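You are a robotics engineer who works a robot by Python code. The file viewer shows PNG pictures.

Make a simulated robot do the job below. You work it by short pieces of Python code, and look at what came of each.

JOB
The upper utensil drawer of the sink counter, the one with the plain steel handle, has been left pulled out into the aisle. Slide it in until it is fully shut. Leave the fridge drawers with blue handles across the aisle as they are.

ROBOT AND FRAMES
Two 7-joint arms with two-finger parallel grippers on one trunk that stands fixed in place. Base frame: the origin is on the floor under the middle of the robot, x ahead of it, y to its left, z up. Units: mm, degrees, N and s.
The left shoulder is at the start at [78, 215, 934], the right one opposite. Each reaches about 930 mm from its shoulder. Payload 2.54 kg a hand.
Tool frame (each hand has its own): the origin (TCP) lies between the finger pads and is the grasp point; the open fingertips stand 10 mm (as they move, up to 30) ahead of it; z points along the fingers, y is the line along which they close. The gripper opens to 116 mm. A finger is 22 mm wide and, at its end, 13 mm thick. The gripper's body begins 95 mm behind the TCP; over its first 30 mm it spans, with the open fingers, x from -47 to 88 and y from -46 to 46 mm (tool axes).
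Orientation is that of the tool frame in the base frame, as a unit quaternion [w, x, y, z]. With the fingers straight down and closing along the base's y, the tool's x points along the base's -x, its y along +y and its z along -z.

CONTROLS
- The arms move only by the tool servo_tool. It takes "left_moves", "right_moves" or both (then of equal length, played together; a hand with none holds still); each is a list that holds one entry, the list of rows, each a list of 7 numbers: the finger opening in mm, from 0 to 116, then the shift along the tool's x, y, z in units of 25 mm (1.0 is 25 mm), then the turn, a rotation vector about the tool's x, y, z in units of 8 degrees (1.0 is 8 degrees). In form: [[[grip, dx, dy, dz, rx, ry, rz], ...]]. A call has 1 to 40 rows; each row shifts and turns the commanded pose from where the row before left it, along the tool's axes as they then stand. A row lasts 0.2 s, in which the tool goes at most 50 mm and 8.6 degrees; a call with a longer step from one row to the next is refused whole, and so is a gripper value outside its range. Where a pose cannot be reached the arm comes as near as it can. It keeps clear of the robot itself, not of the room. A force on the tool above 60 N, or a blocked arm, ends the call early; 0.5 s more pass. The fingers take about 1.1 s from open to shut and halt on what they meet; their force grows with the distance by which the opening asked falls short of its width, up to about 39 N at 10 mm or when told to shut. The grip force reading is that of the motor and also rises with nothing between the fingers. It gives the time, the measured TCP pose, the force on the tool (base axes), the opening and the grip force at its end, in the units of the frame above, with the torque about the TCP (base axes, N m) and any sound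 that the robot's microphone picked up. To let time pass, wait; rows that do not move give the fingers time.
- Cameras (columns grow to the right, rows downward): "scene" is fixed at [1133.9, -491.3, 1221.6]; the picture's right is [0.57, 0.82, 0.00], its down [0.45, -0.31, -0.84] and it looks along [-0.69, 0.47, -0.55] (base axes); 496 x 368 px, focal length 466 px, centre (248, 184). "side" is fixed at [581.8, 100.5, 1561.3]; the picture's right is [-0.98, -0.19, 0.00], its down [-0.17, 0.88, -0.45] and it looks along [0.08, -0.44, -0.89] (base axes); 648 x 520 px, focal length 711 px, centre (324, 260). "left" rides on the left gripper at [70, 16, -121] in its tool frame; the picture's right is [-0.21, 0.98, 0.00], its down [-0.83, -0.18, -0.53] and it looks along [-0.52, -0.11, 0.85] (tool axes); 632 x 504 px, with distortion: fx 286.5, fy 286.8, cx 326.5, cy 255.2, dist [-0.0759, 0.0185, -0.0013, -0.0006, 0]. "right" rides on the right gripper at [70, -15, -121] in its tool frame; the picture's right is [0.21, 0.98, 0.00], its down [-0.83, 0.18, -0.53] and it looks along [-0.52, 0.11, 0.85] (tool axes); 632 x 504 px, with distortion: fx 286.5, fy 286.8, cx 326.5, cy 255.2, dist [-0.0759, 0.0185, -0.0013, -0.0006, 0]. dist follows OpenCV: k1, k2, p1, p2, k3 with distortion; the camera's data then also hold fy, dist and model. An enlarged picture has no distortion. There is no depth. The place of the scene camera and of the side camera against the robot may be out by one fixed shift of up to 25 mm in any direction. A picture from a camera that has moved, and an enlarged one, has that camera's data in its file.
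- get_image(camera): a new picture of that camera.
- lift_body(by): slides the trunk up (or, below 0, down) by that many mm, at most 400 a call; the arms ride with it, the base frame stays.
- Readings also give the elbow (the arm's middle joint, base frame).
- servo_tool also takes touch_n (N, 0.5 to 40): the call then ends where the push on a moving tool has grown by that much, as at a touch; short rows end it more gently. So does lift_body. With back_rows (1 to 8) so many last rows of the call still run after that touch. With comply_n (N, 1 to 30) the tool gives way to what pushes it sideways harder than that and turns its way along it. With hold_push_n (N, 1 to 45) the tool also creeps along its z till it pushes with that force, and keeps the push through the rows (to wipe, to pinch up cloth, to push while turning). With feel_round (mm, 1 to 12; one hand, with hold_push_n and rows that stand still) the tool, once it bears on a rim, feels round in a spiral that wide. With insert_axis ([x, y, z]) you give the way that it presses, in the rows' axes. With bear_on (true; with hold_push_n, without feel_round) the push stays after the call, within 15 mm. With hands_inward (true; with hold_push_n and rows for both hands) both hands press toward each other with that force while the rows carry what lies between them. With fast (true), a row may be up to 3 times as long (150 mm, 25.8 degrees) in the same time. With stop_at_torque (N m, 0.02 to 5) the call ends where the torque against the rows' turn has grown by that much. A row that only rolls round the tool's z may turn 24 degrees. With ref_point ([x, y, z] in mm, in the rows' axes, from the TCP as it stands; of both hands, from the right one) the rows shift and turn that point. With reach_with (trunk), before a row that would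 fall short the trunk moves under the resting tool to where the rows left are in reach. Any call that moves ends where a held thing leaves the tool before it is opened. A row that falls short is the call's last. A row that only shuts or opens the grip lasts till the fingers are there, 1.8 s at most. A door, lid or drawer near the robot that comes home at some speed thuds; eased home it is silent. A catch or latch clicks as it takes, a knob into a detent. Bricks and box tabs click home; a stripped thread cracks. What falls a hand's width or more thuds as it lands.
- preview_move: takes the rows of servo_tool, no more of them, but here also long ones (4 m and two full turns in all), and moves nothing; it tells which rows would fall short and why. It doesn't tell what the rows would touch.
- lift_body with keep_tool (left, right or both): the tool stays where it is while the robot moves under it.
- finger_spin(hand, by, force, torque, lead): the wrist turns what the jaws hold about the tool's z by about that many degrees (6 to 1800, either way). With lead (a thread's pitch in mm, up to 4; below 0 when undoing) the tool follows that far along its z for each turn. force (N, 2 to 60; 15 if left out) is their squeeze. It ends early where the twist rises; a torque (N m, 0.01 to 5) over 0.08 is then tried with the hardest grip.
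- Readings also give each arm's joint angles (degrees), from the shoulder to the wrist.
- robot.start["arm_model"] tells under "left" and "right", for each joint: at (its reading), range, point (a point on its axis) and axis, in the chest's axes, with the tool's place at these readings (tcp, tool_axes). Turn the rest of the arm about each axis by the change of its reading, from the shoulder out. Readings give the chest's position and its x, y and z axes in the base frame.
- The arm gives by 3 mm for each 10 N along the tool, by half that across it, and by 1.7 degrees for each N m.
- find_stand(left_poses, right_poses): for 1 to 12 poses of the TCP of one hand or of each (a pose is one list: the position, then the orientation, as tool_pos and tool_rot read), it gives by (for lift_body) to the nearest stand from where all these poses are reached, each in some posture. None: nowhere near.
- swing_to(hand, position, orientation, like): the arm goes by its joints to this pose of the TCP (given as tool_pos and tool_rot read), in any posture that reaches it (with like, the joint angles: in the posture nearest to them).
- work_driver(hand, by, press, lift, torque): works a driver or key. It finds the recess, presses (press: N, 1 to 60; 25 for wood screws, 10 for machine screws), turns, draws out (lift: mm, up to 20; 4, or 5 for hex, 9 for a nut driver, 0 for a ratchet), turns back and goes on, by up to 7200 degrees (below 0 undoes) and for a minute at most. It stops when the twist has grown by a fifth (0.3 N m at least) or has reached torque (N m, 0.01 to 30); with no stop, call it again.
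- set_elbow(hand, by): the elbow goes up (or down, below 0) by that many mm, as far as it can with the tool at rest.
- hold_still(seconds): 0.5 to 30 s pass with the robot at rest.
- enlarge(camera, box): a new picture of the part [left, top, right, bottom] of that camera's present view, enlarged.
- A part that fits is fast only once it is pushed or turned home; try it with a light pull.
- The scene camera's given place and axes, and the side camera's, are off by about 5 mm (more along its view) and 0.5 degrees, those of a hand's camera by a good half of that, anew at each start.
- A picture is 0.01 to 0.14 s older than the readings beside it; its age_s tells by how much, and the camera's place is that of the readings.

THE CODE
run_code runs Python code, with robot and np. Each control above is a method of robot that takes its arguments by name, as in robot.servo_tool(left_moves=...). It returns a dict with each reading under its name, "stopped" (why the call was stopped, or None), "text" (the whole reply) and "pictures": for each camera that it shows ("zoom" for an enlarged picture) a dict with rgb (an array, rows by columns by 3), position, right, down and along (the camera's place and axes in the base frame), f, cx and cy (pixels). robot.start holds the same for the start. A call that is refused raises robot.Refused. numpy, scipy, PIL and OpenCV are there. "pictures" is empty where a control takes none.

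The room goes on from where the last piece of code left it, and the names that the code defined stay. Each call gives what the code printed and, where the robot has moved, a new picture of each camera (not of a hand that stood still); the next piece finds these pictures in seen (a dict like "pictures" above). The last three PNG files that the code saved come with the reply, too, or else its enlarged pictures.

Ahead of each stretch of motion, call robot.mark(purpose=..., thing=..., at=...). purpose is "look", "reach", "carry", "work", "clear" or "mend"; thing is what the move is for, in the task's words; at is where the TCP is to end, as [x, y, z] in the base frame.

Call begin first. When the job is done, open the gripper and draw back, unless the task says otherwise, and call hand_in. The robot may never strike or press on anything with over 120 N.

Request:
begin()

```text
The code runs in /workdir/runs/start0.
time: 0.0
left_tool_pos: [607.0, 117.0, 1011.2]
left_tool_rot: [0.001, 0.0, 1.0, 0.0]
left_wrist_force: [-0.9, -0.2, 0.0]
left_torque: [-0.01, 0.01, -0.02]
left_gripper_width: 115.8
left_grasp_force: 0.0
left_joint angles: [119.5, 19.8, -87.8, 58.7, -71.3, 114.3, -136.5]
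left_elbow: [371.1, 316.0, 1100.9]
right_tool_pos: [398.5, -270.5, 989.8]
right_tool_rot: [0.0, 0.0, 1.0, 0.0]
right_wrist_force: [-0.1, 0.1, -1.0]
right_torque: [0.02, 0.01, -0.01]
right_gripper_width: 115.9
right_grasp_force: 0.0
right_joint angles: [-6.8, 132.5, 35.8, 108.2, -41.8, 96.1, -142.5]
right_elbow: [119.9, -465.3, 1176.0]
trunk travel left (down, up): [-170.0, 119.0]
chest position: [47.1, 0.8, 933.0]
chest axes: [[1.0, -0.0002, 0.0], [0.0002, 1.0, 0.0], [0.0, 0.0, 1.0]]
at 0 s; pictures: scene, right, left, side
```

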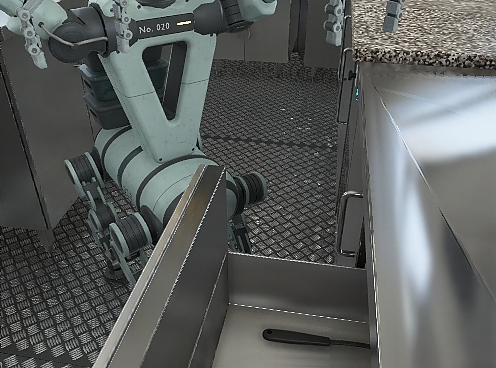

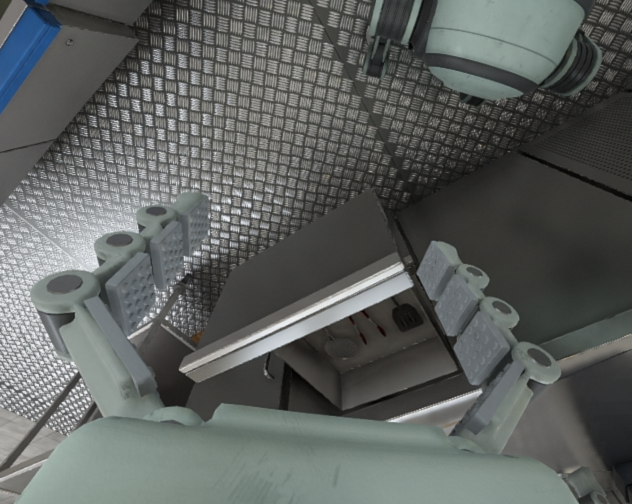

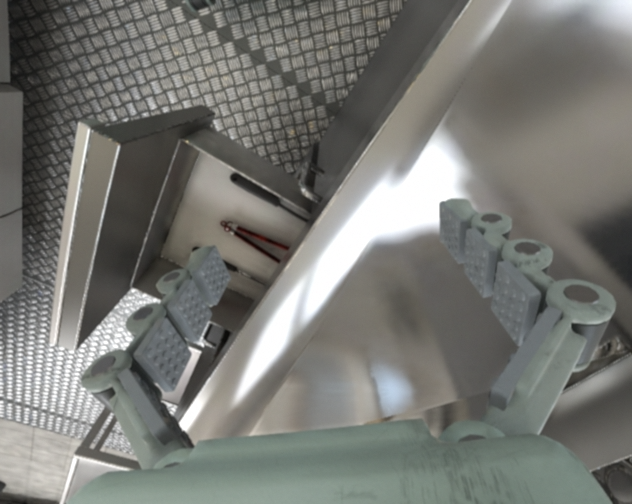

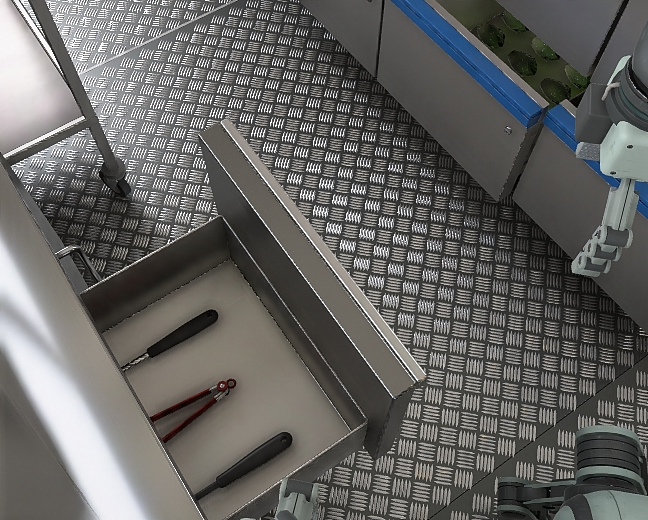

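```python
from PIL import Image
import cv2
S=robot.start
print(S.keys())
for k,p in S['pictures'].items():
    print(k,{a:b for a,b in p.items() if a!='rgb'})
    im=Image.fromarray(p['rgb']); im=im.resize((im.width*2,im.height*2),Image.LANCZOS); im.save(f'{k}0.png')
print(S['arm_model'])
```

```text
dict_keys(['stopped', 'text', 'time', 'left_tool_pos', 'left_tool_rot', 'left_wrist_force', 'left_torque', 'left_gripper_width', 'left_grasp_force', 'left_joint angles', 'left_elbow', 'right_tool_pos', 'right_tool_rot', 'right_wrist_force', 'right_torque', 'right_gripper_width', 'right_grasp_force', 'right_joint angles', 'right_elbow', 'trunk travel left (down, up)', 'chest position', 'chest axes', 'pictures', 'arm_model'])
scene {'position': array([1133.9, -491.3, 1221.6]), 'right': array([0.5653, 0.8249, 0.    ]), 'down': array([ 0.4505, -0.3088, -0.8377]), 'along': array([-0.691 ,  0.4736, -0.5461]), 'f': 465.5, 'cx': 248.0, 'cy': 184.0, 'age_s': 0.13}
right {'position': array([ 326.6, -285.2, 1111.8]), 'right': array([-2.149e-01,  9.766e-01, -1.000e-04]), 'down': array([0.826 , 0.1818, 0.5335]), 'along': array([ 0.5212,  0.1146, -0.8458]), 'f': 286.5, 'cx': 326.5, 'cy': 255.2, 'fy': 286.8, 'dist': array([-0.0759,  0.0185, -0.0013, -0.0006,  0.    ]), 'model': 'radial', 'age_s': 0.128}
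left {'position': array([ 537.5,  131.8, 1133.1]), 'right': array([ 2.146e-01,  9.767e-01, -7.000e-04]), 'down': array([ 0.8263, -0.1811,  0.5334]), 'along': array([ 0.5207, -0.115 , -0.8459]), 'f': 286.5, 'cx': 326.5, 'cy': 255.2, 'fy': 286.8, 'dist': array([-0.0759,  0.0185, -0.0013, -0.0006,  0.    ]), 'model': 'radial', 'age_s': 0.107}
side {'position': array([ 581.8,  100.5, 1561.3]), 'right': array([-0.9822, -0.1879,  0.    ]), 'down': array([-0.1678,  0.8768, -0.4507]), 'along': array([ 0.0847, -0.4426, -0.8927]), 'f': 711.0, 'cx': 324.0, 'cy': 260.0, 'age_s': 0.129}
{'left': {'at': [119.51, 19.76, -87.76, 58.65, -71.33, 114.34, -136.46], 'range': [[-66.0, 170.0], [-23.0, 147.0], [-147.0, 147.0], [2.0, 144.0], [-164.0, 164.0], [-115.0, 115.0], [-172.0, 172.0]], 'point': [[30.0, 150.6, 0.0], [30.0, 215.0, 0.0], [116.0, 250.5, 48.7], [322.2, 314.5, 166.2], [405.2, 261.8, 216.9], [557.9, 116.8, 312.3], [558.0, 116.8, 257.3]], 'axis': [[0.0, -1.0, 0.0], [-0.4925, 0.0, 0.8703], [-0.8191, -0.3381, -0.4635], [0.5037, -0.0368, -0.8631], [-0.6607, 0.6272, -0.4123], [0.6885, 0.7252, -0.0001], [0.0, 0.0001, 1.0]], 'slides': [False, False, False, False, False, False, False], 'tcp': [558.0, 116.8, 77.3], 'tool_axes': [[-1.0, -0.0006, 0.0], [-0.0006, 1.0, -0.0001], [0.0, -0.0001, -1.0]]}, 'right': {'at': [-6.77, 132.48, 35.77, 108.21, -41.83, 96.09, -142.48], 'range': [[-66.0, 170.0], [-23.0, 147.0], [-147.0, 147.0], [2.0, 144.0], [-164.0, 164.0], [-115.0, 115.0], [-172.0, 172.0]], 'point': [[30.0, -150.6, 0.0], [30.0, -215.0, 0.0], [38.4, -292.4, 70.4], [75.0, -465.2, 241.4], [167.7, -410.9, 267.8], [350.1, -270.9, 292.3], [350.1, -270.9, 237.3]], 'axis': [[0.0, -1.0, 0.0], [-0.993, 0.0, 0.1179], [0.0796, -0.7375, 0.6707], [-0.5099, 0.548, 0.6631], [0.7888, 0.6054, 0.1062], [-0.6088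, 0.7933, -0.0001], [0.0002, 0.0, -1.0]], 'slides': [False, False, False, False, False, False, False], 'tcp': [350.1, -270.9, 57.3], 'tool_axes': [[-1.0, 0.0003, -0.0002], [0.0003, 1.0, 0.0], [0.0002, 0.0, -1.0]]}}
at 0 s; pictures: right0.png, left0.png, side0.png
```

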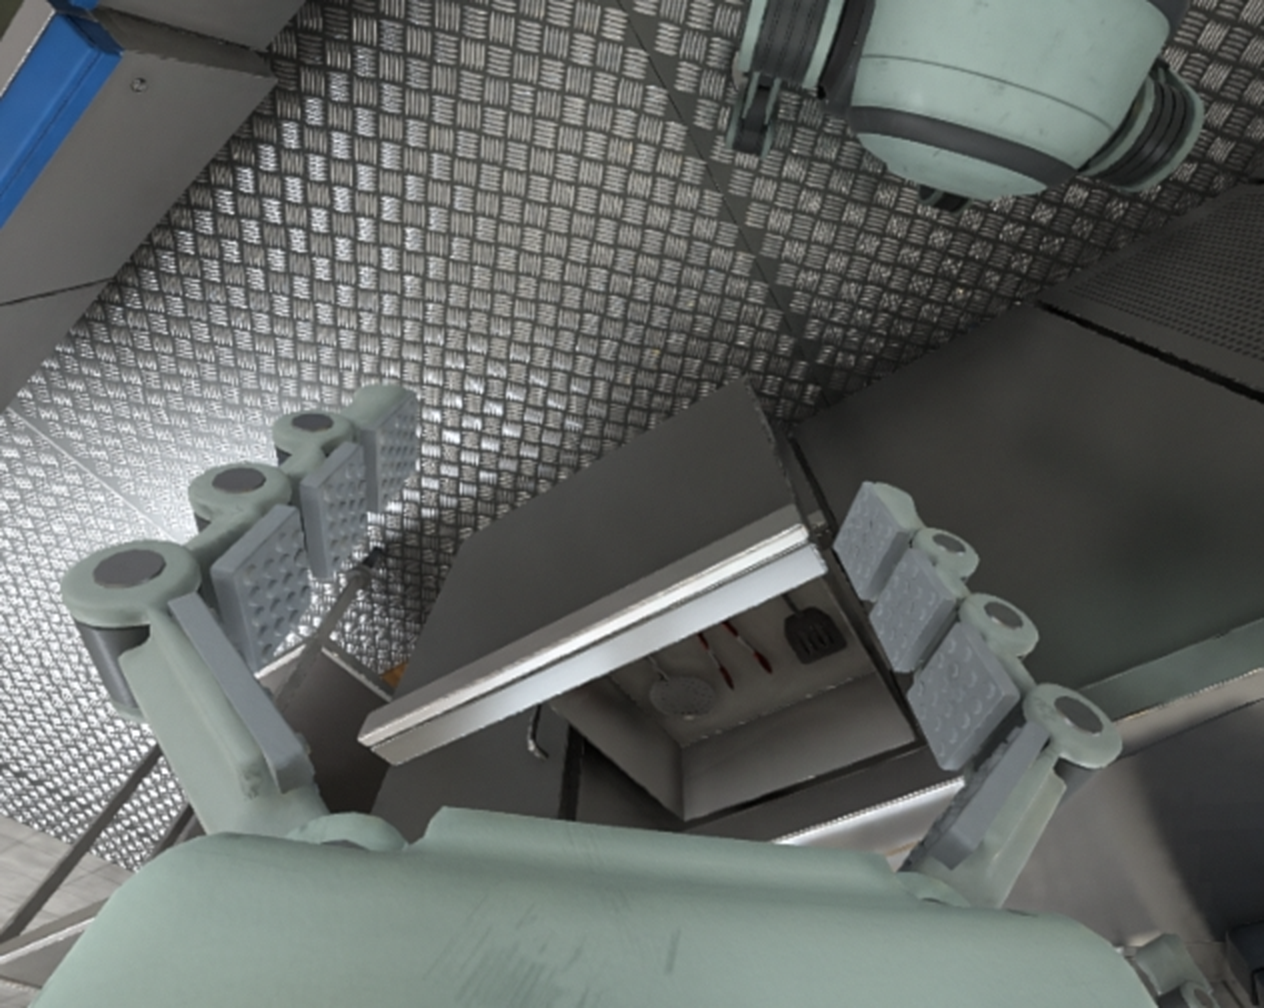

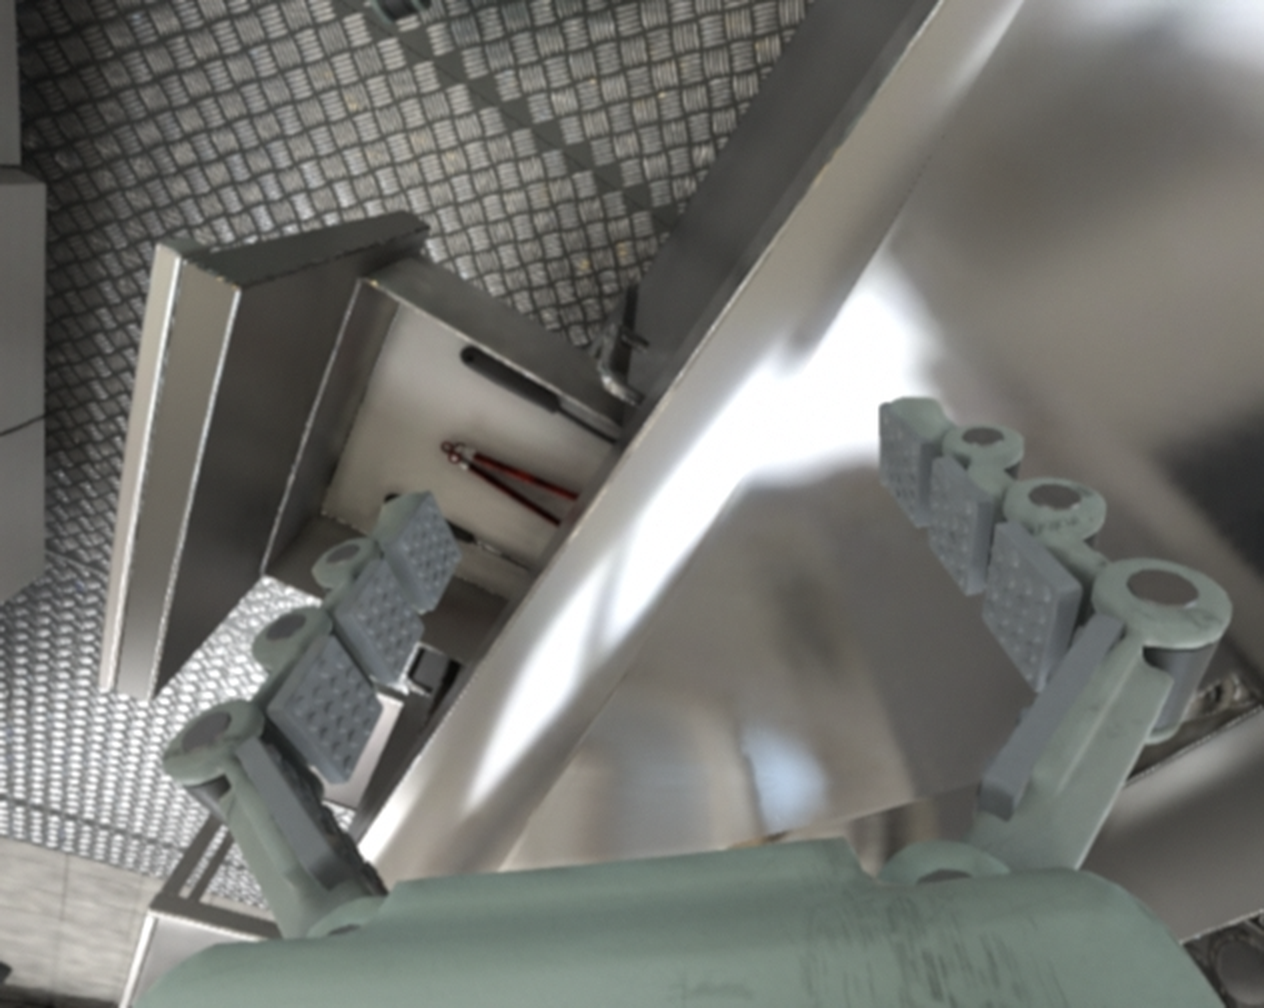

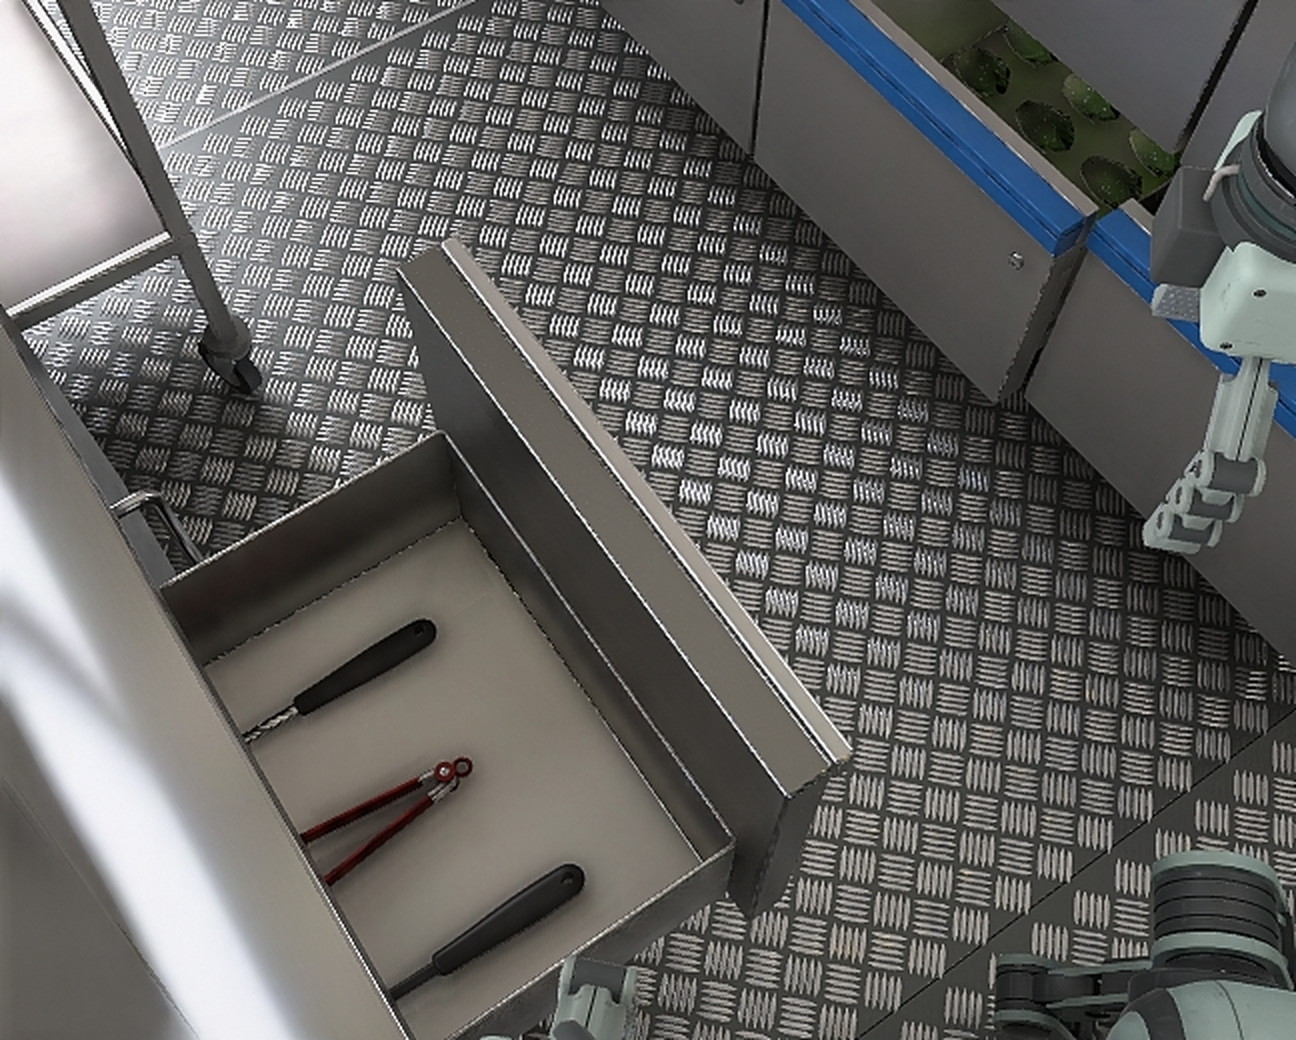

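```python
p=S['pictures']['scene']
im=Image.fromarray(p['rgb']); im=im.resize((im.width*3,im.height*3),Image.LANCZOS); im.save('scene0.png')
Z={}
def enl(cam,box,name):
    r=robot.enlarge(camera=cam,box=box); p=r['pictures']['zoom']; Z[name]=p
    Image.fromarray(p['rgb']).save(name+'.png'); print(name,p['rgb'].shape,{a:b for a,b in p.items() if a!='rgb'})
enl('right',[340,170,470,310],'zr1')
enl('side',[340,340,460,470],'zs1')
```

```text
zr1 (504, 632, 3) {'position': array([ 326.6, -285.2, 1111.8]), 'right': array([-2.149e-01,  9.766e-01, -1.000e-04]), 'down': array([0.826 , 0.1818, 0.5335]), 'along': array([ 0.5212,  0.1146, -0.8458]), 'f': 1009.1, 'cx': 32.9, 'cy': 306.6, 'age_s': 0.128}
zs1 (520, 648, 3) {'position': array([ 581.8,  100.5, 1561.3]), 'right': array([-0.9822, -0.1879,  0.    ]), 'down': array([-0.1678,  0.8768, -0.4507]), 'along': array([ 0.0847, -0.4426, -0.8927]), 'f': 2843.9, 'cx': 20.0, 'cy': -320.0, 'age_s': 0.129}
at 0 s; pictures: scene0.png, zr1.png, zs1.png
```

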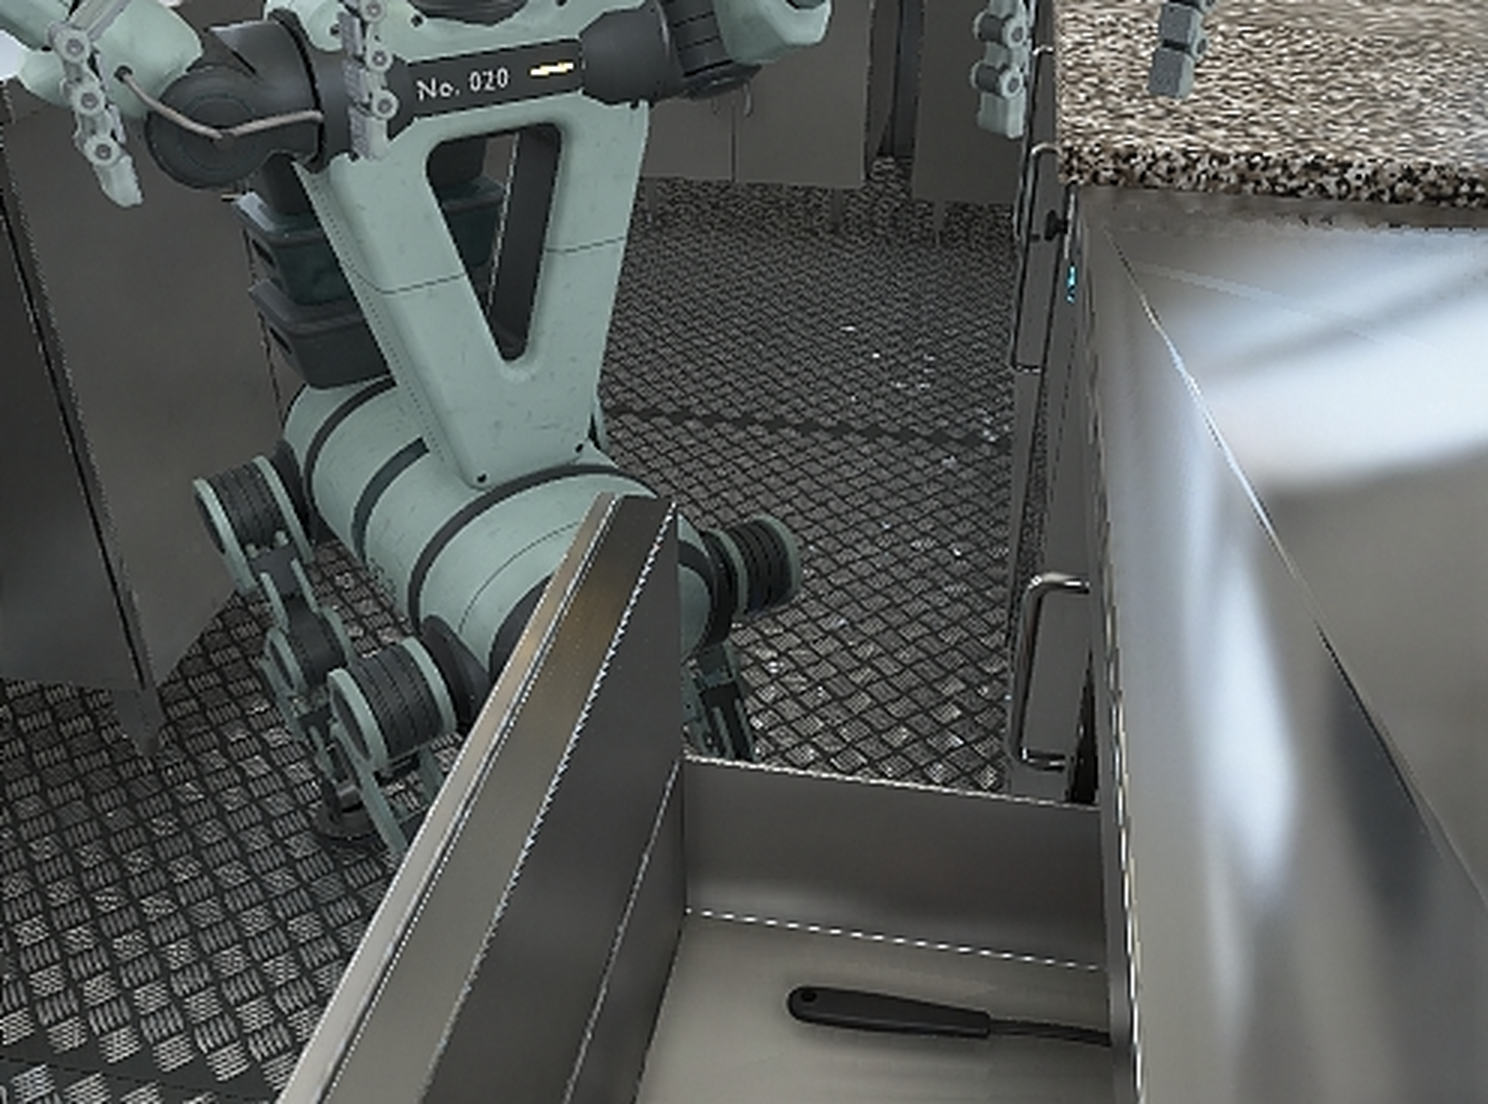

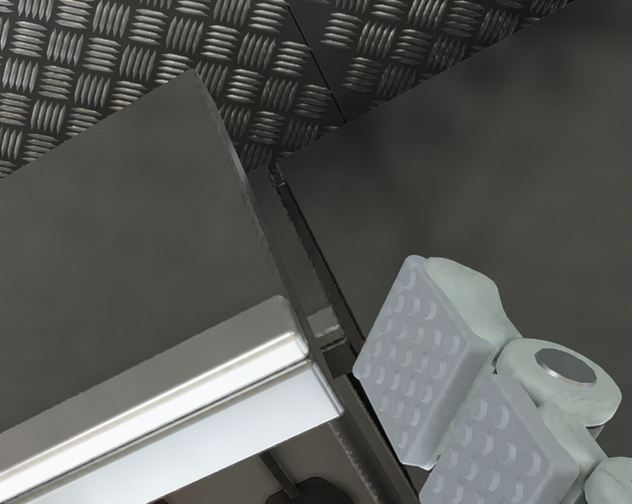

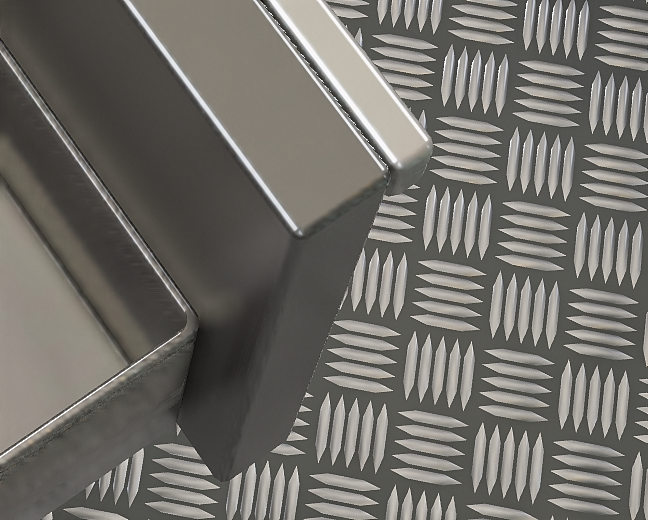

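```python
P0=S['pictures']
def ray(p,u,v):
    if 'dist' in p:
        K=np.array([[p['f'],0,p['cx']],[0,p['fy'],p['cy']],[0,0,1]])
        x,y=cv2.undistortPoints(np.array([[[u,v]]],float),K,np.array(p['dist']))[0,0]
    else:
        x,y=(u-p['cx'])/p['f'],(v-p['cy'])/p['f']
    d=x*np.array(p['right'])+y*np.array(p['down'])+np.array(p['along'])
    return np.array(p['position']),d/np.linalg.norm(d)
def tri(rs):
    A=np.zeros((3,3));b=np.zeros(3)
    for o,d in rs:
        M=np.eye(3)-np.outer(d,d);A+=M;b+=M@o
    X=np.linalg.solve(A,b)
    return X.round(1),[round(float(np.linalg.norm(np.cross(X-o,d))),1) for o,d in rs]
def onz(r,z):
    o,d=r; return (o+d*(z-o[2])/d[2]).round(1)
def proj(p,X):
    v=np.array(X,float)-p['position']; c=np.array([v@p['right'],v@p['down'],v@p['along']])
    if 'dist' in p:
        K=np.array([[p['f'],0,p['cx']],[0,p['fy'],p['cy']],[0,0,1]])
        return cv2.projectPoints(c[None],np.zeros(3),np.zeros(3),K,np.array(p['dist']))[0][0,0]
    return np.array([p['cx']+p['f']*c[0]/c[2],p['cy']+p['f']*c[1]/c[2]])
sd=lambda u,v:ray(P0['side'],u/2,v/2); sc=lambda u,v:ray(P0['scene'],u/3,v/3)
lf=lambda u,v:ray(P0['left'],u/2,v/2); rt=lambda u,v:ray(P0['right'],u/2,v/2)
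print('A all',tri([sd(790,797),sc(675,503),lf(240,290),rt(826,570)]))
print('A hands',tri([lf(240,290),rt(826,570)]),'fixed',tri([sd(790,797),sc(675,503)]))
print('B',tri([sd(397,270),lf(153,700),rt(395,765)]),tri([lf(153,700),rt(395,765)]))
print('handle near top outer',tri([lf(160,243),rt(803,528)]),tri([sd(853,752),sc(600,493)]))
print('handle far top outer',tri([lf(100,688),rt(360,738)]),tri([lf(100,688),rt(360,738),sd(455,238)]))
print('bottom near outer',tri([lf(408,210),rt(745,377)]))
print('bottom near inner',tri([lf(430,230),sd(750,920)]))
print('box near top corner',tri([lf(362,280),sd(735,840),sc(685,758)]))
print('tongs',tri([lf(447,448),sd(463,767)]))
```

```text
A all (array([ 542. , -121.8,  799.6]), [5.2, 10.5, 8.2, 6.7])
A hands (array([ 544.8, -113.8,  797. ]), [1.9, 1.9]) fixed (array([ 542.9, -128.6,  802.4]), [5.2, 5.2])
B (array([ 850.8, -422.2,  797.9]), [5.1, 1.6, 3.6]) (array([ 849.4, -418.7,  797.7]), [0.5, 0.5])
handle near top outer (array([ 511.9, -143.4,  799.7]), [0.8, 0.8]) (array([ 512.2, -160.3,  804.3]), [5.8, 5.8])
handle far top outer (array([ 819.3, -450.6,  799.2]), [4.3, 4.3]) (array([ 819.9, -453.7,  799.8]), [3.1, 6.4, 4.9])
bottom near outer (array([ 524.4, -132.2,  462.8]), [1.7, 1.7])
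bottom near inner (array([ 547.9, -131.3,  428.6]), [2.8, 2.8])
box near top corner (array([ 566.6, -138.7,  626.5]), [8.5, 3.6, 8.3])
tongs (array([ 786.8, -191.5,  487.3]), [3.1, 3.1])
at 0 s; pictures: none, as the robot has not moved
```

```python
n=np.array([1,1,0])/2**.5; u=np.array([1,-1,0])/2**.5; ez=np.array([0,0,1.])
def nz(r):
    o,d=r; return np.array([o@n,o[2]]),np.array([d@n,d[2]])/np.hypot(d@n,d[2])
def line2(rs):
    A=np.zeros((2,2));b=np.zeros(2)
    for r in rs:
        o,d=nz(r);M=np.eye(2)-np.outer(d,d);A+=M;b+=M@o
    return np.linalg.solve(A,b).round(1)
for nm,rs in dict(left=[lf(940,0),lf(640,425),lf(365,845)],side=[sd(0,318),sd(200,665),sd(405,1035)],scene=[sc(1078,200),sc(1105,620),sc(1135,1090)],right=[rt(780,840),rt(960,780),rt(1120,722),rt(1260,672)]).items():
    for r in rs:
        o,d=nz(r); print(nm,o.round(1),[ (z,round(o[0]+d[0]*(z-o[1])/d[1],1)) for z in (800,850,900)])
enl('right',[230,290,480,440],'zr2')
enl('scene',[300,150,420,300],'zc1')
enl('side',[20,200,180,360],'zs2')
```

```text
left [ 473.3 1133.1] [(800, np.float64(548.5)), (850, np.float64(537.2)), (900, np.float64(525.9))]
left [ 473.3 1133.1] [(800, np.float64(545.2)), (850, np.float64(534.4)), (900, np.float64(523.6))]
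left [ 473.3 1133.1] [(800, np.float64(552.3)), (850, np.float64(540.4)), (900, np.float64(528.6))]
side [ 482.5 1561.3] [(800, np.float64(530.9)), (850, np.float64(527.7)), (900, np.float64(524.6))]
side [ 482.5 1561.3] [(800, np.float64(530.1)), (850, np.float64(527.0)), (900, np.float64(523.8))]
side [ 482.5 1561.3] [(800, np.float64(532.8)), (850, np.float64(529.5)), (900, np.float64(526.2))]
scene [ 454.4 1221.6] [(800, np.float64(525.0)), (850, np.float64(516.7)), (900, np.float64(508.3))]
scene [ 454.4 1221.6] [(800, np.float64(530.0)), (850, np.float64(521.0)), (900, np.float64(512.1))]
scene [ 454.4 1221.6] [(800, np.float64(532.1)), (850, np.float64(522.9)), (900, np.float64(513.7))]
right [  29.3 1111.8] [(800, np.float64(615.0)), (850, np.float64(521.1)), (900, np.float64(427.1))]
right [  29.3 1111.8] [(800, np.float64(615.0)), (850, np.float64(521.1)), (900, np.float64(427.1))]
right [  29.3 1111.8] [(800, np.float64(613.7)), (850, np.float64(520.0)), (900, np.float64(426.2))]
right [  29.3 1111.8] [(800, np.float64(615.0)), (850, np.float64(521.1)), (900, np.float64(427.1))]
zr2 (504, 632, 3) {'position': array([ 326.6, -285.2, 1111.8]), 'right': array([-2.149e-01,  9.766e-01, -1.000e-04]), 'down': array([0.826 , 0.1818, 0.5335]), 'along': array([ 0.5212,  0.1146, -0.8458]), 'f': 691.2, 'cx': 241.7, 'cy': -24.8, 'age_s': 0.128}
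zc1 (368, 496, 3) {'position': array([1133.9, -491.3, 1221.6]), 'right': array([0.5653, 0.8249, 0.    ]), 'down': array([ 0.4505, -0.3088, -0.8377]), 'along': array([-0.691 ,  0.4736, -0.5461]), 'f': 1142.0, 'cx': -26.8, 'cy': 83.4, 'age_s': 0.13}
zs2 (520, 648, 3) {'position': array([ 581.8,  100.5, 1561.3]), 'right': array([-0.9822, -0.1879,  0.    ]), 'down': array([-0.1678,  0.8768, -0.4507]), 'along': array([ 0.0847, -0.4426, -0.8927]), 'f': 2310.7, 'cx': 1052.0, 'cy': 195.0, 'age_s': 0.129}
at 0 s; pictures: zr2.png, zc1.png, zs2.png
```

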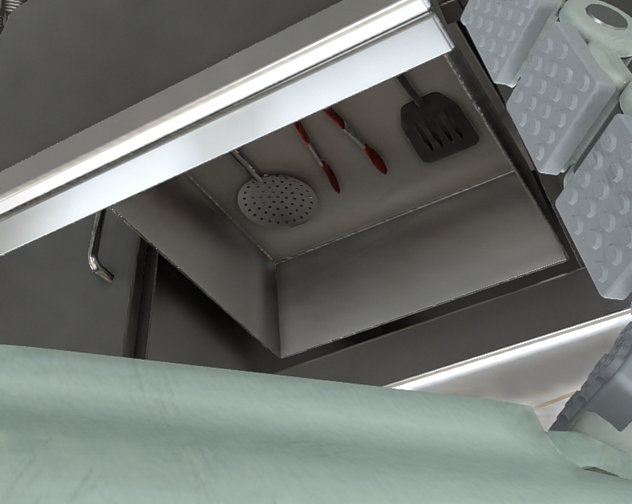

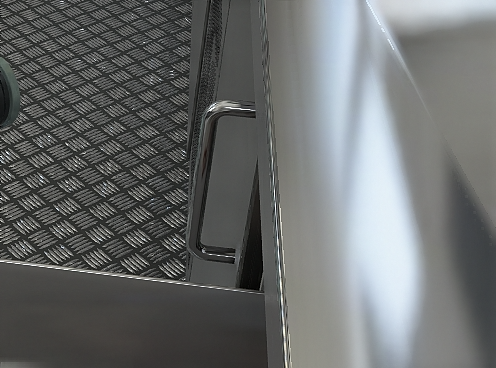

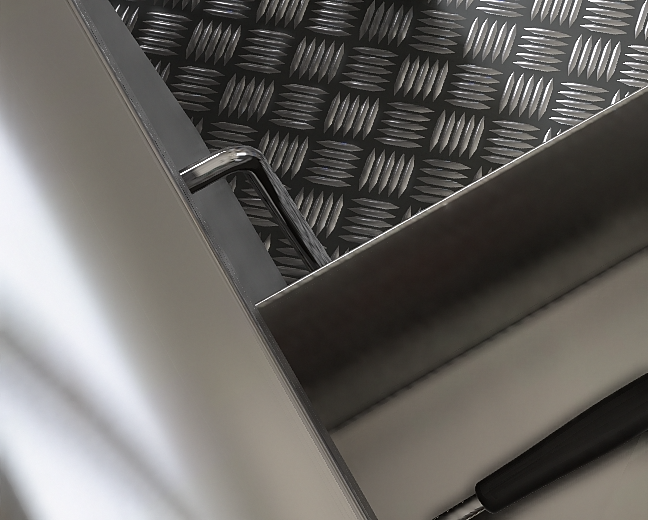

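```python
from scipy.spatial.transform import Rotation as R, Slerp
def nuz(X): X=np.array(X); return np.array([X@n,X@u,X[2]]).round(1)
def W(a,b,c): return a*n+b*u+c*ez
def onn(r,a):
    o,d=r; return nuz(o+d*(a-o@n)/(d@n))
print('handle low',onn(ray(Z['zr1'],280,295),260.5),'top',onn(ray(Z['zr1'],304,348),260.5))
print('fridge handle',nuz(tri([sd(1055,255),rt(120,52)])[0]),tri([sd(1055,255),rt(120,52)])[1])
print('fridge lock',nuz(tri([sd(1017,260),rt(139,85)])[0]))
print('far door handle top',tri([ray(Z['zs2'],248,158),ray(Z['zr2'],93,264)]),nuz(tri([ray(Z['zs2'],248,158),ray(Z['zr2'],93,264)])[0]))
def Rq(q): return R.from_quat([q[1],q[2],q[3],q[0]])
def rows_from(p0,R0,poses,grips):
    rows=[];p=np.array(p0,float);Rc=R0
    for (p1,R1),g in zip(poses,grips):
        d=Rc.inv().apply(p1-p)/25; rv=np.degrees((Rc.inv()*R1).as_rotvec())/8
        rows.append([float(g),*map(float,d),*map(float,rv)]);p=p1;Rc=R1
    return rows
def toolR(tilt,yaw=45):
    t=np.radians(tilt);f=np.array([np.cos(np.radians(yaw)),np.sin(np.radians(yaw)),0])
    z=f*np.cos(t)-ez*np.sin(t); y=np.cross(ez,f); x=np.cross(y,z)
    return R.from_matrix(np.c_[x,y,z])
p0=np.array(S['right_tool_pos']);R0=Rq(S['right_tool_rot'])
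def plan(tilt,uu,zz,N=14,yaw=45):
    R1=toolR(tilt,yaw);p1=W(212,uu,zz)
    sl=Slerp([0,1],R.concatenate([R0,R1]))
    ts=np.arange(1,N+1)/N; ss=3*ts**2-2*ts**3
    return [(p0+(p1-p0)*s,sl(s)) for s in ss],R1,p1
for tilt in (25,35):
    poses,R1,p1=plan(tilt,670,735)
    poses2=poses+[(p1+n*40*k,R1) for k in range(1,9)]
    rows=rows_from(p0,R0,poses2,[0]*len(poses2))
    print(tilt,robot.preview_move(right_moves=[rows])['text'])
```

```text
handle low [260.5 463.2 768.2] top [260.5 462.2 806.2]
fridge handle [-363.5  846.8  385.7] [2.1, 2.1]
fridge lock [-361.8  885.9  335.1]
far door handle top (array([1027.4, -303.6,  636.7]), [4.3, 4.3]) [511.8 941.2 636.7]
25 right hand would fall short: row 9, 10, 11, 12, 13, 21, 22 (row 9: joint 7 at its end (1 is at the shoulder); short by 32.0 mm and 7.0 degrees; another posture of the arm reaches the last pose; with reach_with the robot looks for a place from which the rows are in reach)
35 right hand would fall short: row 9, 10, 11, 12, 13, 20, 21, 22 (row 9: joint 7 at its end (1 is at the shoulder); short by 31.0 mm and 6.0 degrees; another posture of the arm reaches the last pose; with reach_with the robot looks for a place from which the rows are in reach)
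at 0 s; pictures: scene, side
```

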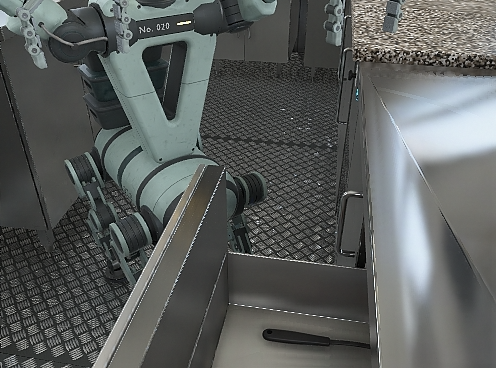

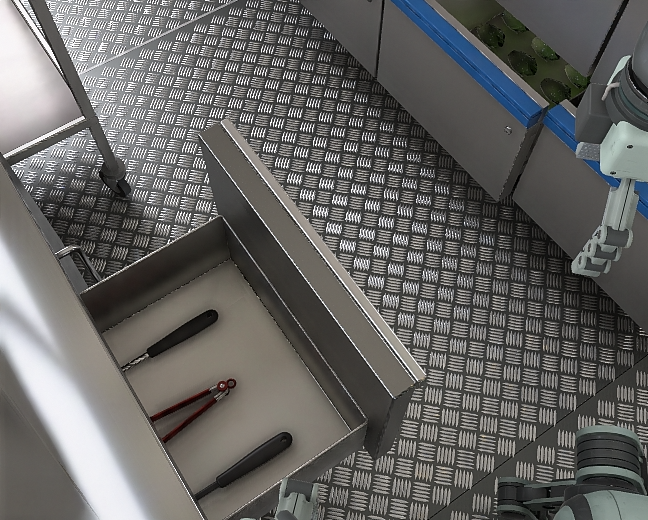

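```python
def plan(tilt,uu,zz,N=14,yaw=45,roll=0,nn=212):
    R1=toolR(tilt,yaw)*R.from_euler('z',roll,degrees=True);p1=W(nn,uu,zz)
    sl=Slerp([0,1],R.concatenate([R0,R1]))
    ts=np.arange(1,N+1)/N; ss=3*ts**2-2*ts**3
    return [(p0+(p1-p0)*s,sl(s)) for s in ss],R1,p1
for tilt,yaw,roll,uu in [(25,45,0,620),(25,30,0,640),(25,25,0,660),(30,20,0,660),(25,35,20,640),(25,40,45,640),(25,40,90,640),(20,30,0,660)]:
    poses,R1,p1=plan(tilt,uu,735,yaw=yaw,roll=roll)
    poses2=poses+[(p1+n*42*k,R1) for k in range(1,9)]
    rows=rows_from(p0,R0,poses2,[0]*len(poses2))
    print(tilt,yaw,roll,uu,round(np.degrees((R0.inv()*R1).magnitude())),robot.preview_move(right_moves=[rows])['text'])
```

```text
25 45 0 620 78 right hand would fall short: row 9, 10, 11, 12, 13, 21, 22 (row 9: joint 7 at its end (1 is at the shoulder); short by 11.0 mm and 3.0 degrees; another posture of the arm reaches the last pose; with reach_with the robot looks for a place from which the rows are in reach)
25 30 0 640 71 right hand would fall short: row 16, 17, 18, 19, 20, 21, 22 (row 16: joint 1, 5 at its end (1 is at the shoulder); short by 12.0 mm and 1.0 degrees; another posture of the arm reaches the last pose; with reach_with the robot looks for a place from which the rows are in reach)
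25 25 0 660 69 right hand would fall short: row 16, 17, 18, 19, 20, 21, 22 (row 16: joint 1, 5 at its end (1 is at the shoulder); short by 32.0 mm and 0.0 degrees; another posture of the arm reaches the last pose; with reach_with the robot looks for a place from which the rows are in reach)
30 20 0 660 63 right hand would fall short: row 20, 21, 22 (row 20: joint 1, 2, 5 at its end (1 is at the shoulder); short by 22.0 mm and 0.0 degrees; another posture of the arm reaches the last pose; with reach_with the robot looks for a place from which the rows are in reach)
25 35 20 640 67 right hand would fall short: row 13, 18, 19, 20, 21, 22 (row 13: joint 1, 7 at its end (1 is at the shoulder); short by 14.0 mm and 3.0 degrees; another posture of the arm reaches the last pose; with reach_with the robot looks for a place from which the rows are in reach)
25 40 45 640 65 right hand would fall short: row 12, 13, 18, 19, 21, 22 (row 12: joint 1, 7 at its end (1 is at the shoulder); short by 5.0 mm and 1.0 degrees; another posture of the arm reaches the last pose; with reach_with the robot looks for a place from which the rows are in reach)
25 40 90 640 80 right hand would fall short: row 16, 17, 18, 19, 20, 21, 22 (row 16: joint 1, 7 at its end (1 is at the shoulder); short by 11.0 mm and 0.0 degrees; another posture of the arm reaches the last pose; with reach_with the robot looks for a place from which the rows are in reach)
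20 30 0 660 75 right hand would fall short: row 15, 16, 17, 18, 19 (row 15: joint 1, 7 at its end (1 is at the shoulder); short by 22.0 mm and 1.0 degrees; another posture of the arm reaches the last pose; with reach_with the robot looks for a place from which the rows are in reach)
at 0 s; pictures: scene, side
```

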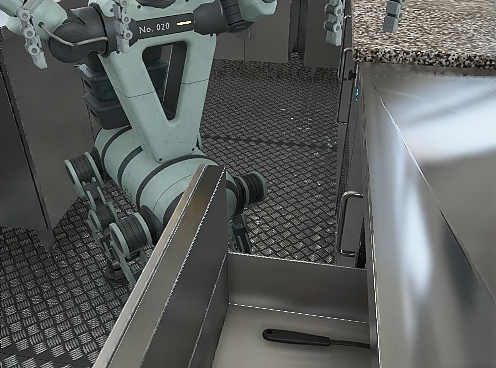

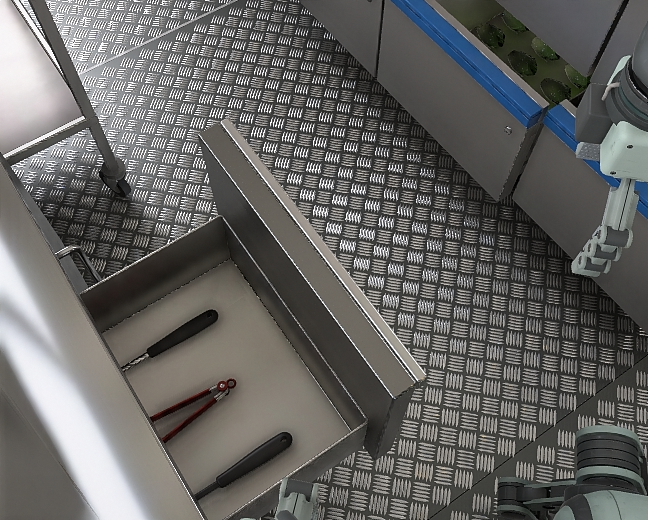

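```python
from scipy.optimize import least_squares
M=S['arm_model']['right']; q0=np.array(M['at']); lim=np.array(M['range']); chest=np.array(S['chest position'])
PT=np.array(M['point']);AX=np.array(M['axis']);AX/=np.linalg.norm(AX,axis=1)[:,None]
def fk(q):
    Rm=np.eye(3);t=np.zeros(3);pts=[]
    for i in range(7):
        pts.append(Rm@PT[i]+t+chest)
        Ri=R.from_rotvec(AX[i]*np.radians(q[i]-q0[i])).as_matrix()
        t=Rm@(PT[i]-Ri@PT[i])+t;Rm=Rm@Ri
    return Rm@np.array(M['tcp'])+t+chest,R.from_matrix(Rm@np.array(M['tool_axes']).T),pts
def ik(p,Rt,qs,ez_=None,w=0.02):
    def f(q):
        a,b,pts=fk(q)
        r=[a-p,np.degrees((b.inv()*Rt).as_rotvec())*4,(q-qs)*w]
        if ez_ is not None:r.append([(pts[3][2]-ez_)*.2])
        return np.concatenate(r)
    s=least_squares(f,np.clip(qs,lim[:,0]+1,lim[:,1]-1),bounds=(lim[:,0],lim[:,1]))
    return s.x,np.linalg.norm(s.fun[:6])
print(fk(q0)[0])
np.set_printoptions(suppress=True,linewidth=150)
rng=np.random.default_rng(0)
for tilt,yaw in[(30,45),(45,45),(35,25)]:
  for eh in (1000,900,800):
    sol=[]
    for k in range(8):
        q,e=ik(W(212,640,735),toolR(tilt,yaw),q0 if k==0 else rng.uniform(lim[:,0],lim[:,1]),eh,w=0.002)
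        if e<1 and not any(np.abs(q-s).max()<5 for s in sol): sol.append(q)
    for q in sol:
        qq=q
        for nn in np.linspace(212,540,8): qq,e=ik(W(nn,640,735),toolR(tilt,yaw),qq)
        print(tilt,yaw,eh,q.round(),nuz(fk(q)[2][3]),'->',qq.round(),round(e,1))
```

```text
[ 397.2 -270.1  990.3]
30 45 1000 [ 128.   77. -147.  104.  -25.   22.  109.] [-277.2  503.6  975.9] -> [  99.   25. -124.   60.   -8.   18.  114.] 0.0
30 45 1000 [ 103.  -15.  117.  105.  -53. -106. -134.] [ 191.6  393.5 1000. ] -> [ 102.  -22.  133.   60.  -54.  -62. -105.] 0.0
30 45 1000 [-44. 107.  21. 105.  -9.  20.  96.] [-267.3  505.  1000. ] -> [-66. 147.  42.  83.  20.   7.  92.] 79.9
30 45 900 [ 55.  81. -65. 105. 123. -31. -48.] [-295.2  493.2  900. ] -> [ 74.  28. -73.  60.  98. -34. -29.] 0.0
30 45 900 [ 55.  81. -65. 105. -57.  31. 132.] [-295.2  493.2  900. ] -> [ 74.  28. -73.  60. -82.  34. 151.] 0.0
30 45 800 [ 15.  67. -11. 105. 101. -48. -37.] [-283.   471.7  800. ] -> [ 60.  19. -39.  60.  71. -51. -31.] 0.0
30 45 800 [ 15.  67. -11. 105. -79.  48. 143.] [-282.9  471.7  800. ] -> [  60.   19.  -39.   60. -109.   51.  149.] 0.0
45 45 1000 [-50. 109.  36. 104. 125. -32. -37.] [-254.   512.1 1000. ] -> [-66. 147.  47.  81. 134. -16. -23.] 89.0
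45 45 1000 [103. -21. 110. 104. 118. 100.  53.] [ 211.2  359.1 1000. ] -> [104. -21. 133.  51. 103.  58.  95.] 0.0
45 45 1000 [-50. 109.  36. 104. -55.  32. 143.] [-254.   512.2 1000. ] -> [-66. 147.  47.  81. -46.  16. 157.] 89.0
45 45 900 [ 66.  77. -67. 104. -77.  49. 154.] [-268.9  509.7  900. ] -> [ 80.  21. -72.  51. -90.  52. 157.] 0.0
45 45 900 [ 66.  77. -67. 104. 103. -49. -26.] [-268.9  509.7  900. ] -> [ 80.  21. -72.  51.  90. -52. -23.] 0.0
45 45 800 [ 30.  63. -19. 104.  87. -67. -24.] [-245.1  494.5  800. ] -> [ 69.  15. -41.  51.  64. -65. -26.] 0.0
35 25 1000 [ -41.  106.   23.  117. -121.   15. -142.] [-274.9  500.5 1000. ] -> [ -66.  147.   46.   87. -125.   12. -113.] 80.4
35 25 1000 [ 131.   77. -147.  117.   63.  -19.   31.] [-282.2  500.1  978.1] -> [ 103.   23. -126.   70.   72.  -17.   48.] 0.0
35 25 1000 [-41. 106.  23. 117.  59. -15.  38.] [-274.9  500.5 1000. ] -> [-66. 147.  46.  87.  55. -12.  67.] 80.4
35 25 900 [  53.   82.  -61.  117. -112.   32. -162.] [-297.9  491.3  900. ] -> [  70.   26.  -66.   70. -128.   45. -160.] 0.0
35 25 800 [ 14.  67. -12. 117.  66. -48.   7.] [-285.5  469.9  800. ] -> [ 58.  16. -39.  70.  39. -56.   6.] 0.0
at 0 s; pictures: none, as the robot has not moved
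```

```python
def handpts(p,Rt,g=116):
    L=[[x,s*(g/2+d),z] for x in(-15,15) for s in(-1,1) for d,z in((0,15),(15,15),(35,-50))]+[[x,y,z] for x in(-47,100) for y in(-50,50) for z in(-95,-150)]
    return p+Rt.apply(np.array(L,float))
for tilt,yaw,roll in[(30,45,90),(30,45,-90),(25,45,90),(30,45,60),(30,45,45)]:
    Rt=toolR(tilt,yaw)*R.from_euler('z',roll,degrees=True)
    q,e=ik(W(170,660,740),Rt,np.array([25,75,-25,108,-70,40,-140.]),830,w=0.002)
    print(tilt,yaw,roll,q.round(),round(e,1),'tool x',nuz(Rt.apply([100,0,0])))
    if (tilt,roll)==(30,90):
        for s in np.linspace(0,1,11):
            a,b,pts=fk(q0+(q-q0)*s);H=handpts(a,b);print('  ',nuz(a),'max n',(H@n).max().round(),'min z',H[:,2].min().round(),'elbow',nuz(pts[3]))
    qq=q
    for nn in np.linspace(170,550,8): qq,e=ik(W(nn,660,740),Rt,qq)
    print(' end',qq.round(),round(e,1))
print('fridge upper bottom edge',[nuz(onz(sd(1178,152),z)) for z in (400,430,460)])
print([proj(P0['scene'],W(-380,uu,zz)).round() for uu in(400,500,600) for zz in (800,1000)])
enl('side',[440,0,648,200],'zs3'); enl('scene',[0,0,200,270],'zc2'); enl('left',[0,0,130,330],'zl1')
```

```text
30 45 90 [   6.   73.   -4.  102.  -68.   47. -136.] 0.0 tool x [  -0. -100.   -0.]
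   [ 89.9 471.9 990.3] max n 166.0 min z 975.0 elbow [-242.   414.7 1174.4]
   [ 90.8 503.2 976.9] max n 164.0 min z 952.0 elbow [-264.9  427.1 1147.1]
   [ 91.6 533.6 960.6] max n 161.0 min z 927.0 elbow [-284.8  437.9 1117. ]
   [ 92.8 562.4 941.3] max n 163.0 min z 900.0 elbow [-301.4  447.1 1084.6]
   [ 95.2 588.7 918.7] max n 165.0 min z 870.0 elbow [-314.4  454.7 1050.2]
   [ 99.4 611.9 893.1] max n 168.0 min z 838.0 elbow [-323.8  460.6 1014.4]
   [106.1 631.3 864.8] max n 172.0 min z 805.0 elbow [-329.2  464.8  977.5]
   [116.1 646.3 834.4] max n 179.0 min z 770.0 elbow [-330.6  467.3  940.2]
   [129.9 656.4 802.8] max n 188.0 min z 736.0 elbow [-327.9  468.   902.8]
   [147.8 661.  771. ] max n 202.0 min z 702.0 elbow [-321.3  466.9  865.9]
   [170. 660. 740.] max n 219.0 min z 669.0 elbow [-310.7  464.   830. ]
 end [  64.   17.  -39.   51. -105.   50. -127.] 0.0
30 45 -90 [ -31.  126.   -1.  100. -164.  -28. -172.] 76.1 tool x [  0. 100.  -0.]
 end [ -66.  147.   42.   80. -164.   -8. -172.] 91.2
25 45 90 [   1.   73.   -2.  102.  -60.   42. -144.] 0.0 tool x [   0. -100.   -0.]
 end [  62.   19.  -40.   53. -100.   45. -130.] 0.0
30 45 60 [   6.   73.   -4.  102.  -68.   47. -166.] 0.0 tool x [-25.  -86.6 -43.3]
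 end [  64.   17.  -39.   51. -105.   50. -157.] 0.0
30 45 45 [   6.   67.    1.  105.  -79.   52. -172.] 12.8 tool x [-35.4 -70.7 -61.2]
 end [  63.   16.  -36.   51. -107.   52. -172.] 0.0
fridge upper bottom edge [array([-551.8,  871. ,  400. ]), array([-525.2,  857.4,  430. ]), array([-498.4,  843.6,  460. ])]
[array([-78., 121.]), array([-119.,   23.]), array([-117.,  143.]), array([-168.,   38.]), array([-165.,  169.]), array([-229.,   56.])]
zs3 (520, 648, 3) {'position': array([ 581.8,  100.5, 1561.3]), 'right': array([-0.9822, -0.1879,  0.    ]), 'down': array([-0.1678,  0.8768, -0.4507]), 'along': array([ 0.0847, -0.4426, -0.8927]), 'f': 1848.5, 'cx': -194.4, 'cy': 676.0, 'age_s': 0.129}
zc2 (368, 496, 3) {'position': array([1133.9, -491.3, 1221.6]), 'right': array([0.5653, 0.8249, 0.    ]), 'down': array([ 0.4505, -0.3088, -0.8377]), 'along': array([-0.691 ,  0.4736, -0.5461]), 'f': 634.5, 'cx': 338.0, 'cy': 250.8, 'age_s': 0.13}
zl1 (504, 632, 3) {'position': array([ 537.5,  131.8, 1133.1]), 'right': array([ 0.2146,  0.9767, -0.0007]), 'down': array([ 0.8263, -0.1811,  0.5334]), 'along': array([ 0.5207, -0.115 , -0.8459]), 'f': 406.3, 'cx': 505.7, 'cy': 389.0, 'age_s': 0.107}
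at 0 s; pictures: zs3.png, zc2.png, zl1.png
```

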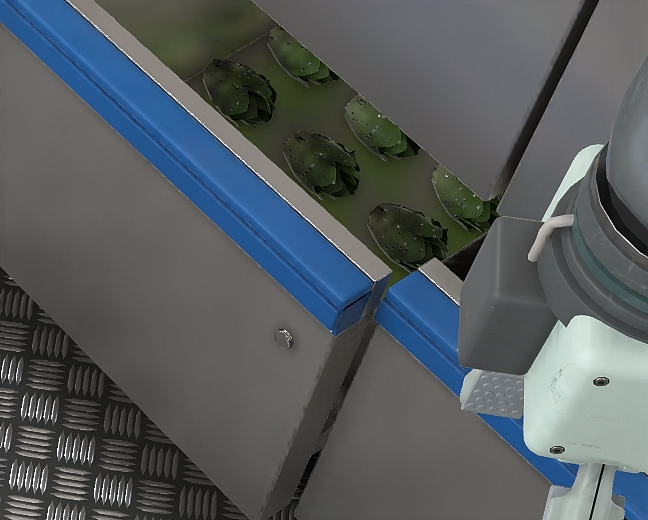

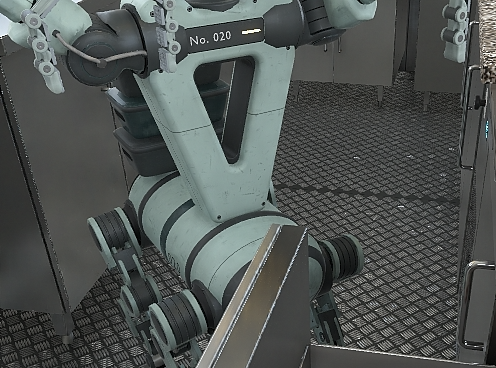

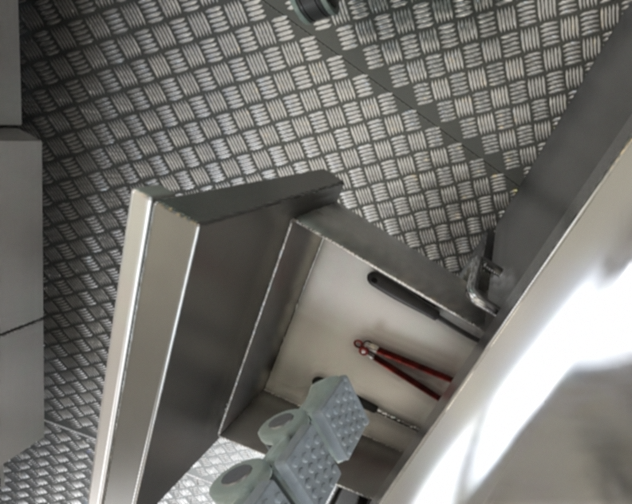

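```python
Rt=toolR(25,45)*R.from_euler('z',90,degrees=True)
pt=W(168,665,738)
q,e=ik(pt,Rt,np.array([3,73,-3,103,-62,42,-144.]),825,w=0.002); print(q.round(),e)
x,y,z,w=Rt.as_quat()
robot.mark(purpose='reach',thing='upper utensil drawer',at=[float(v) for v in pt])
r=robot.swing_to(hand='right',position=[float(v) for v in pt],orientation=[float(w),float(x),float(y),float(z)],like=[float(v) for v in q])
print(r['text']); print(nuz(r['right_tool_pos']),nuz(r['right_elbow']))
```

```text
[   2.   72.   -2.  101.  -60.   44. -145.] 8.452802281184049e-06
time: 2.8
left_tool_pos: [607.0, 117.1, 1011.2]
left_tool_rot: [0.001, 0.0, 1.0, 0.0]
left_wrist_force: [0.4, -0.9, 0.3]
left_torque: [0.0, 0.05, 0.01]
left_gripper_width: 115.8
left_grasp_force: 0.0
left_joint angles: [119.3, 19.8, -87.5, 58.7, -71.5, 114.4, -136.4]
left_elbow: [371.0, 313.9, 1101.9]
right_tool_pos: [589.4, -351.4, 737.3]
right_tool_rot: [0.205, 0.323, 0.778, 0.499]
right_wrist_force: [-1.0, -0.1, 0.1]
right_torque: [-0.02, 0.0, 0.0]
right_gripper_width: 115.9
right_grasp_force: 0.0
right_joint angles: [1.4, 71.0, -1.2, 100.7, -60.7, 44.1, -144.5]
right_elbow: [101.3, -543.1, 818.3]
trunk travel left (down, up): [-170.0, 119.0]
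chest position: [47.1, 0.7, 933.5]
chest axes: [[1.0, 0.0, 0.0], [0.0, 1.0, 0.0001], [0.0, -0.0001, 1.0]]
[168.3 665.2 737.3] [-312.4  455.7  818.3]
at 3 s; pictures: scene, right, side
```

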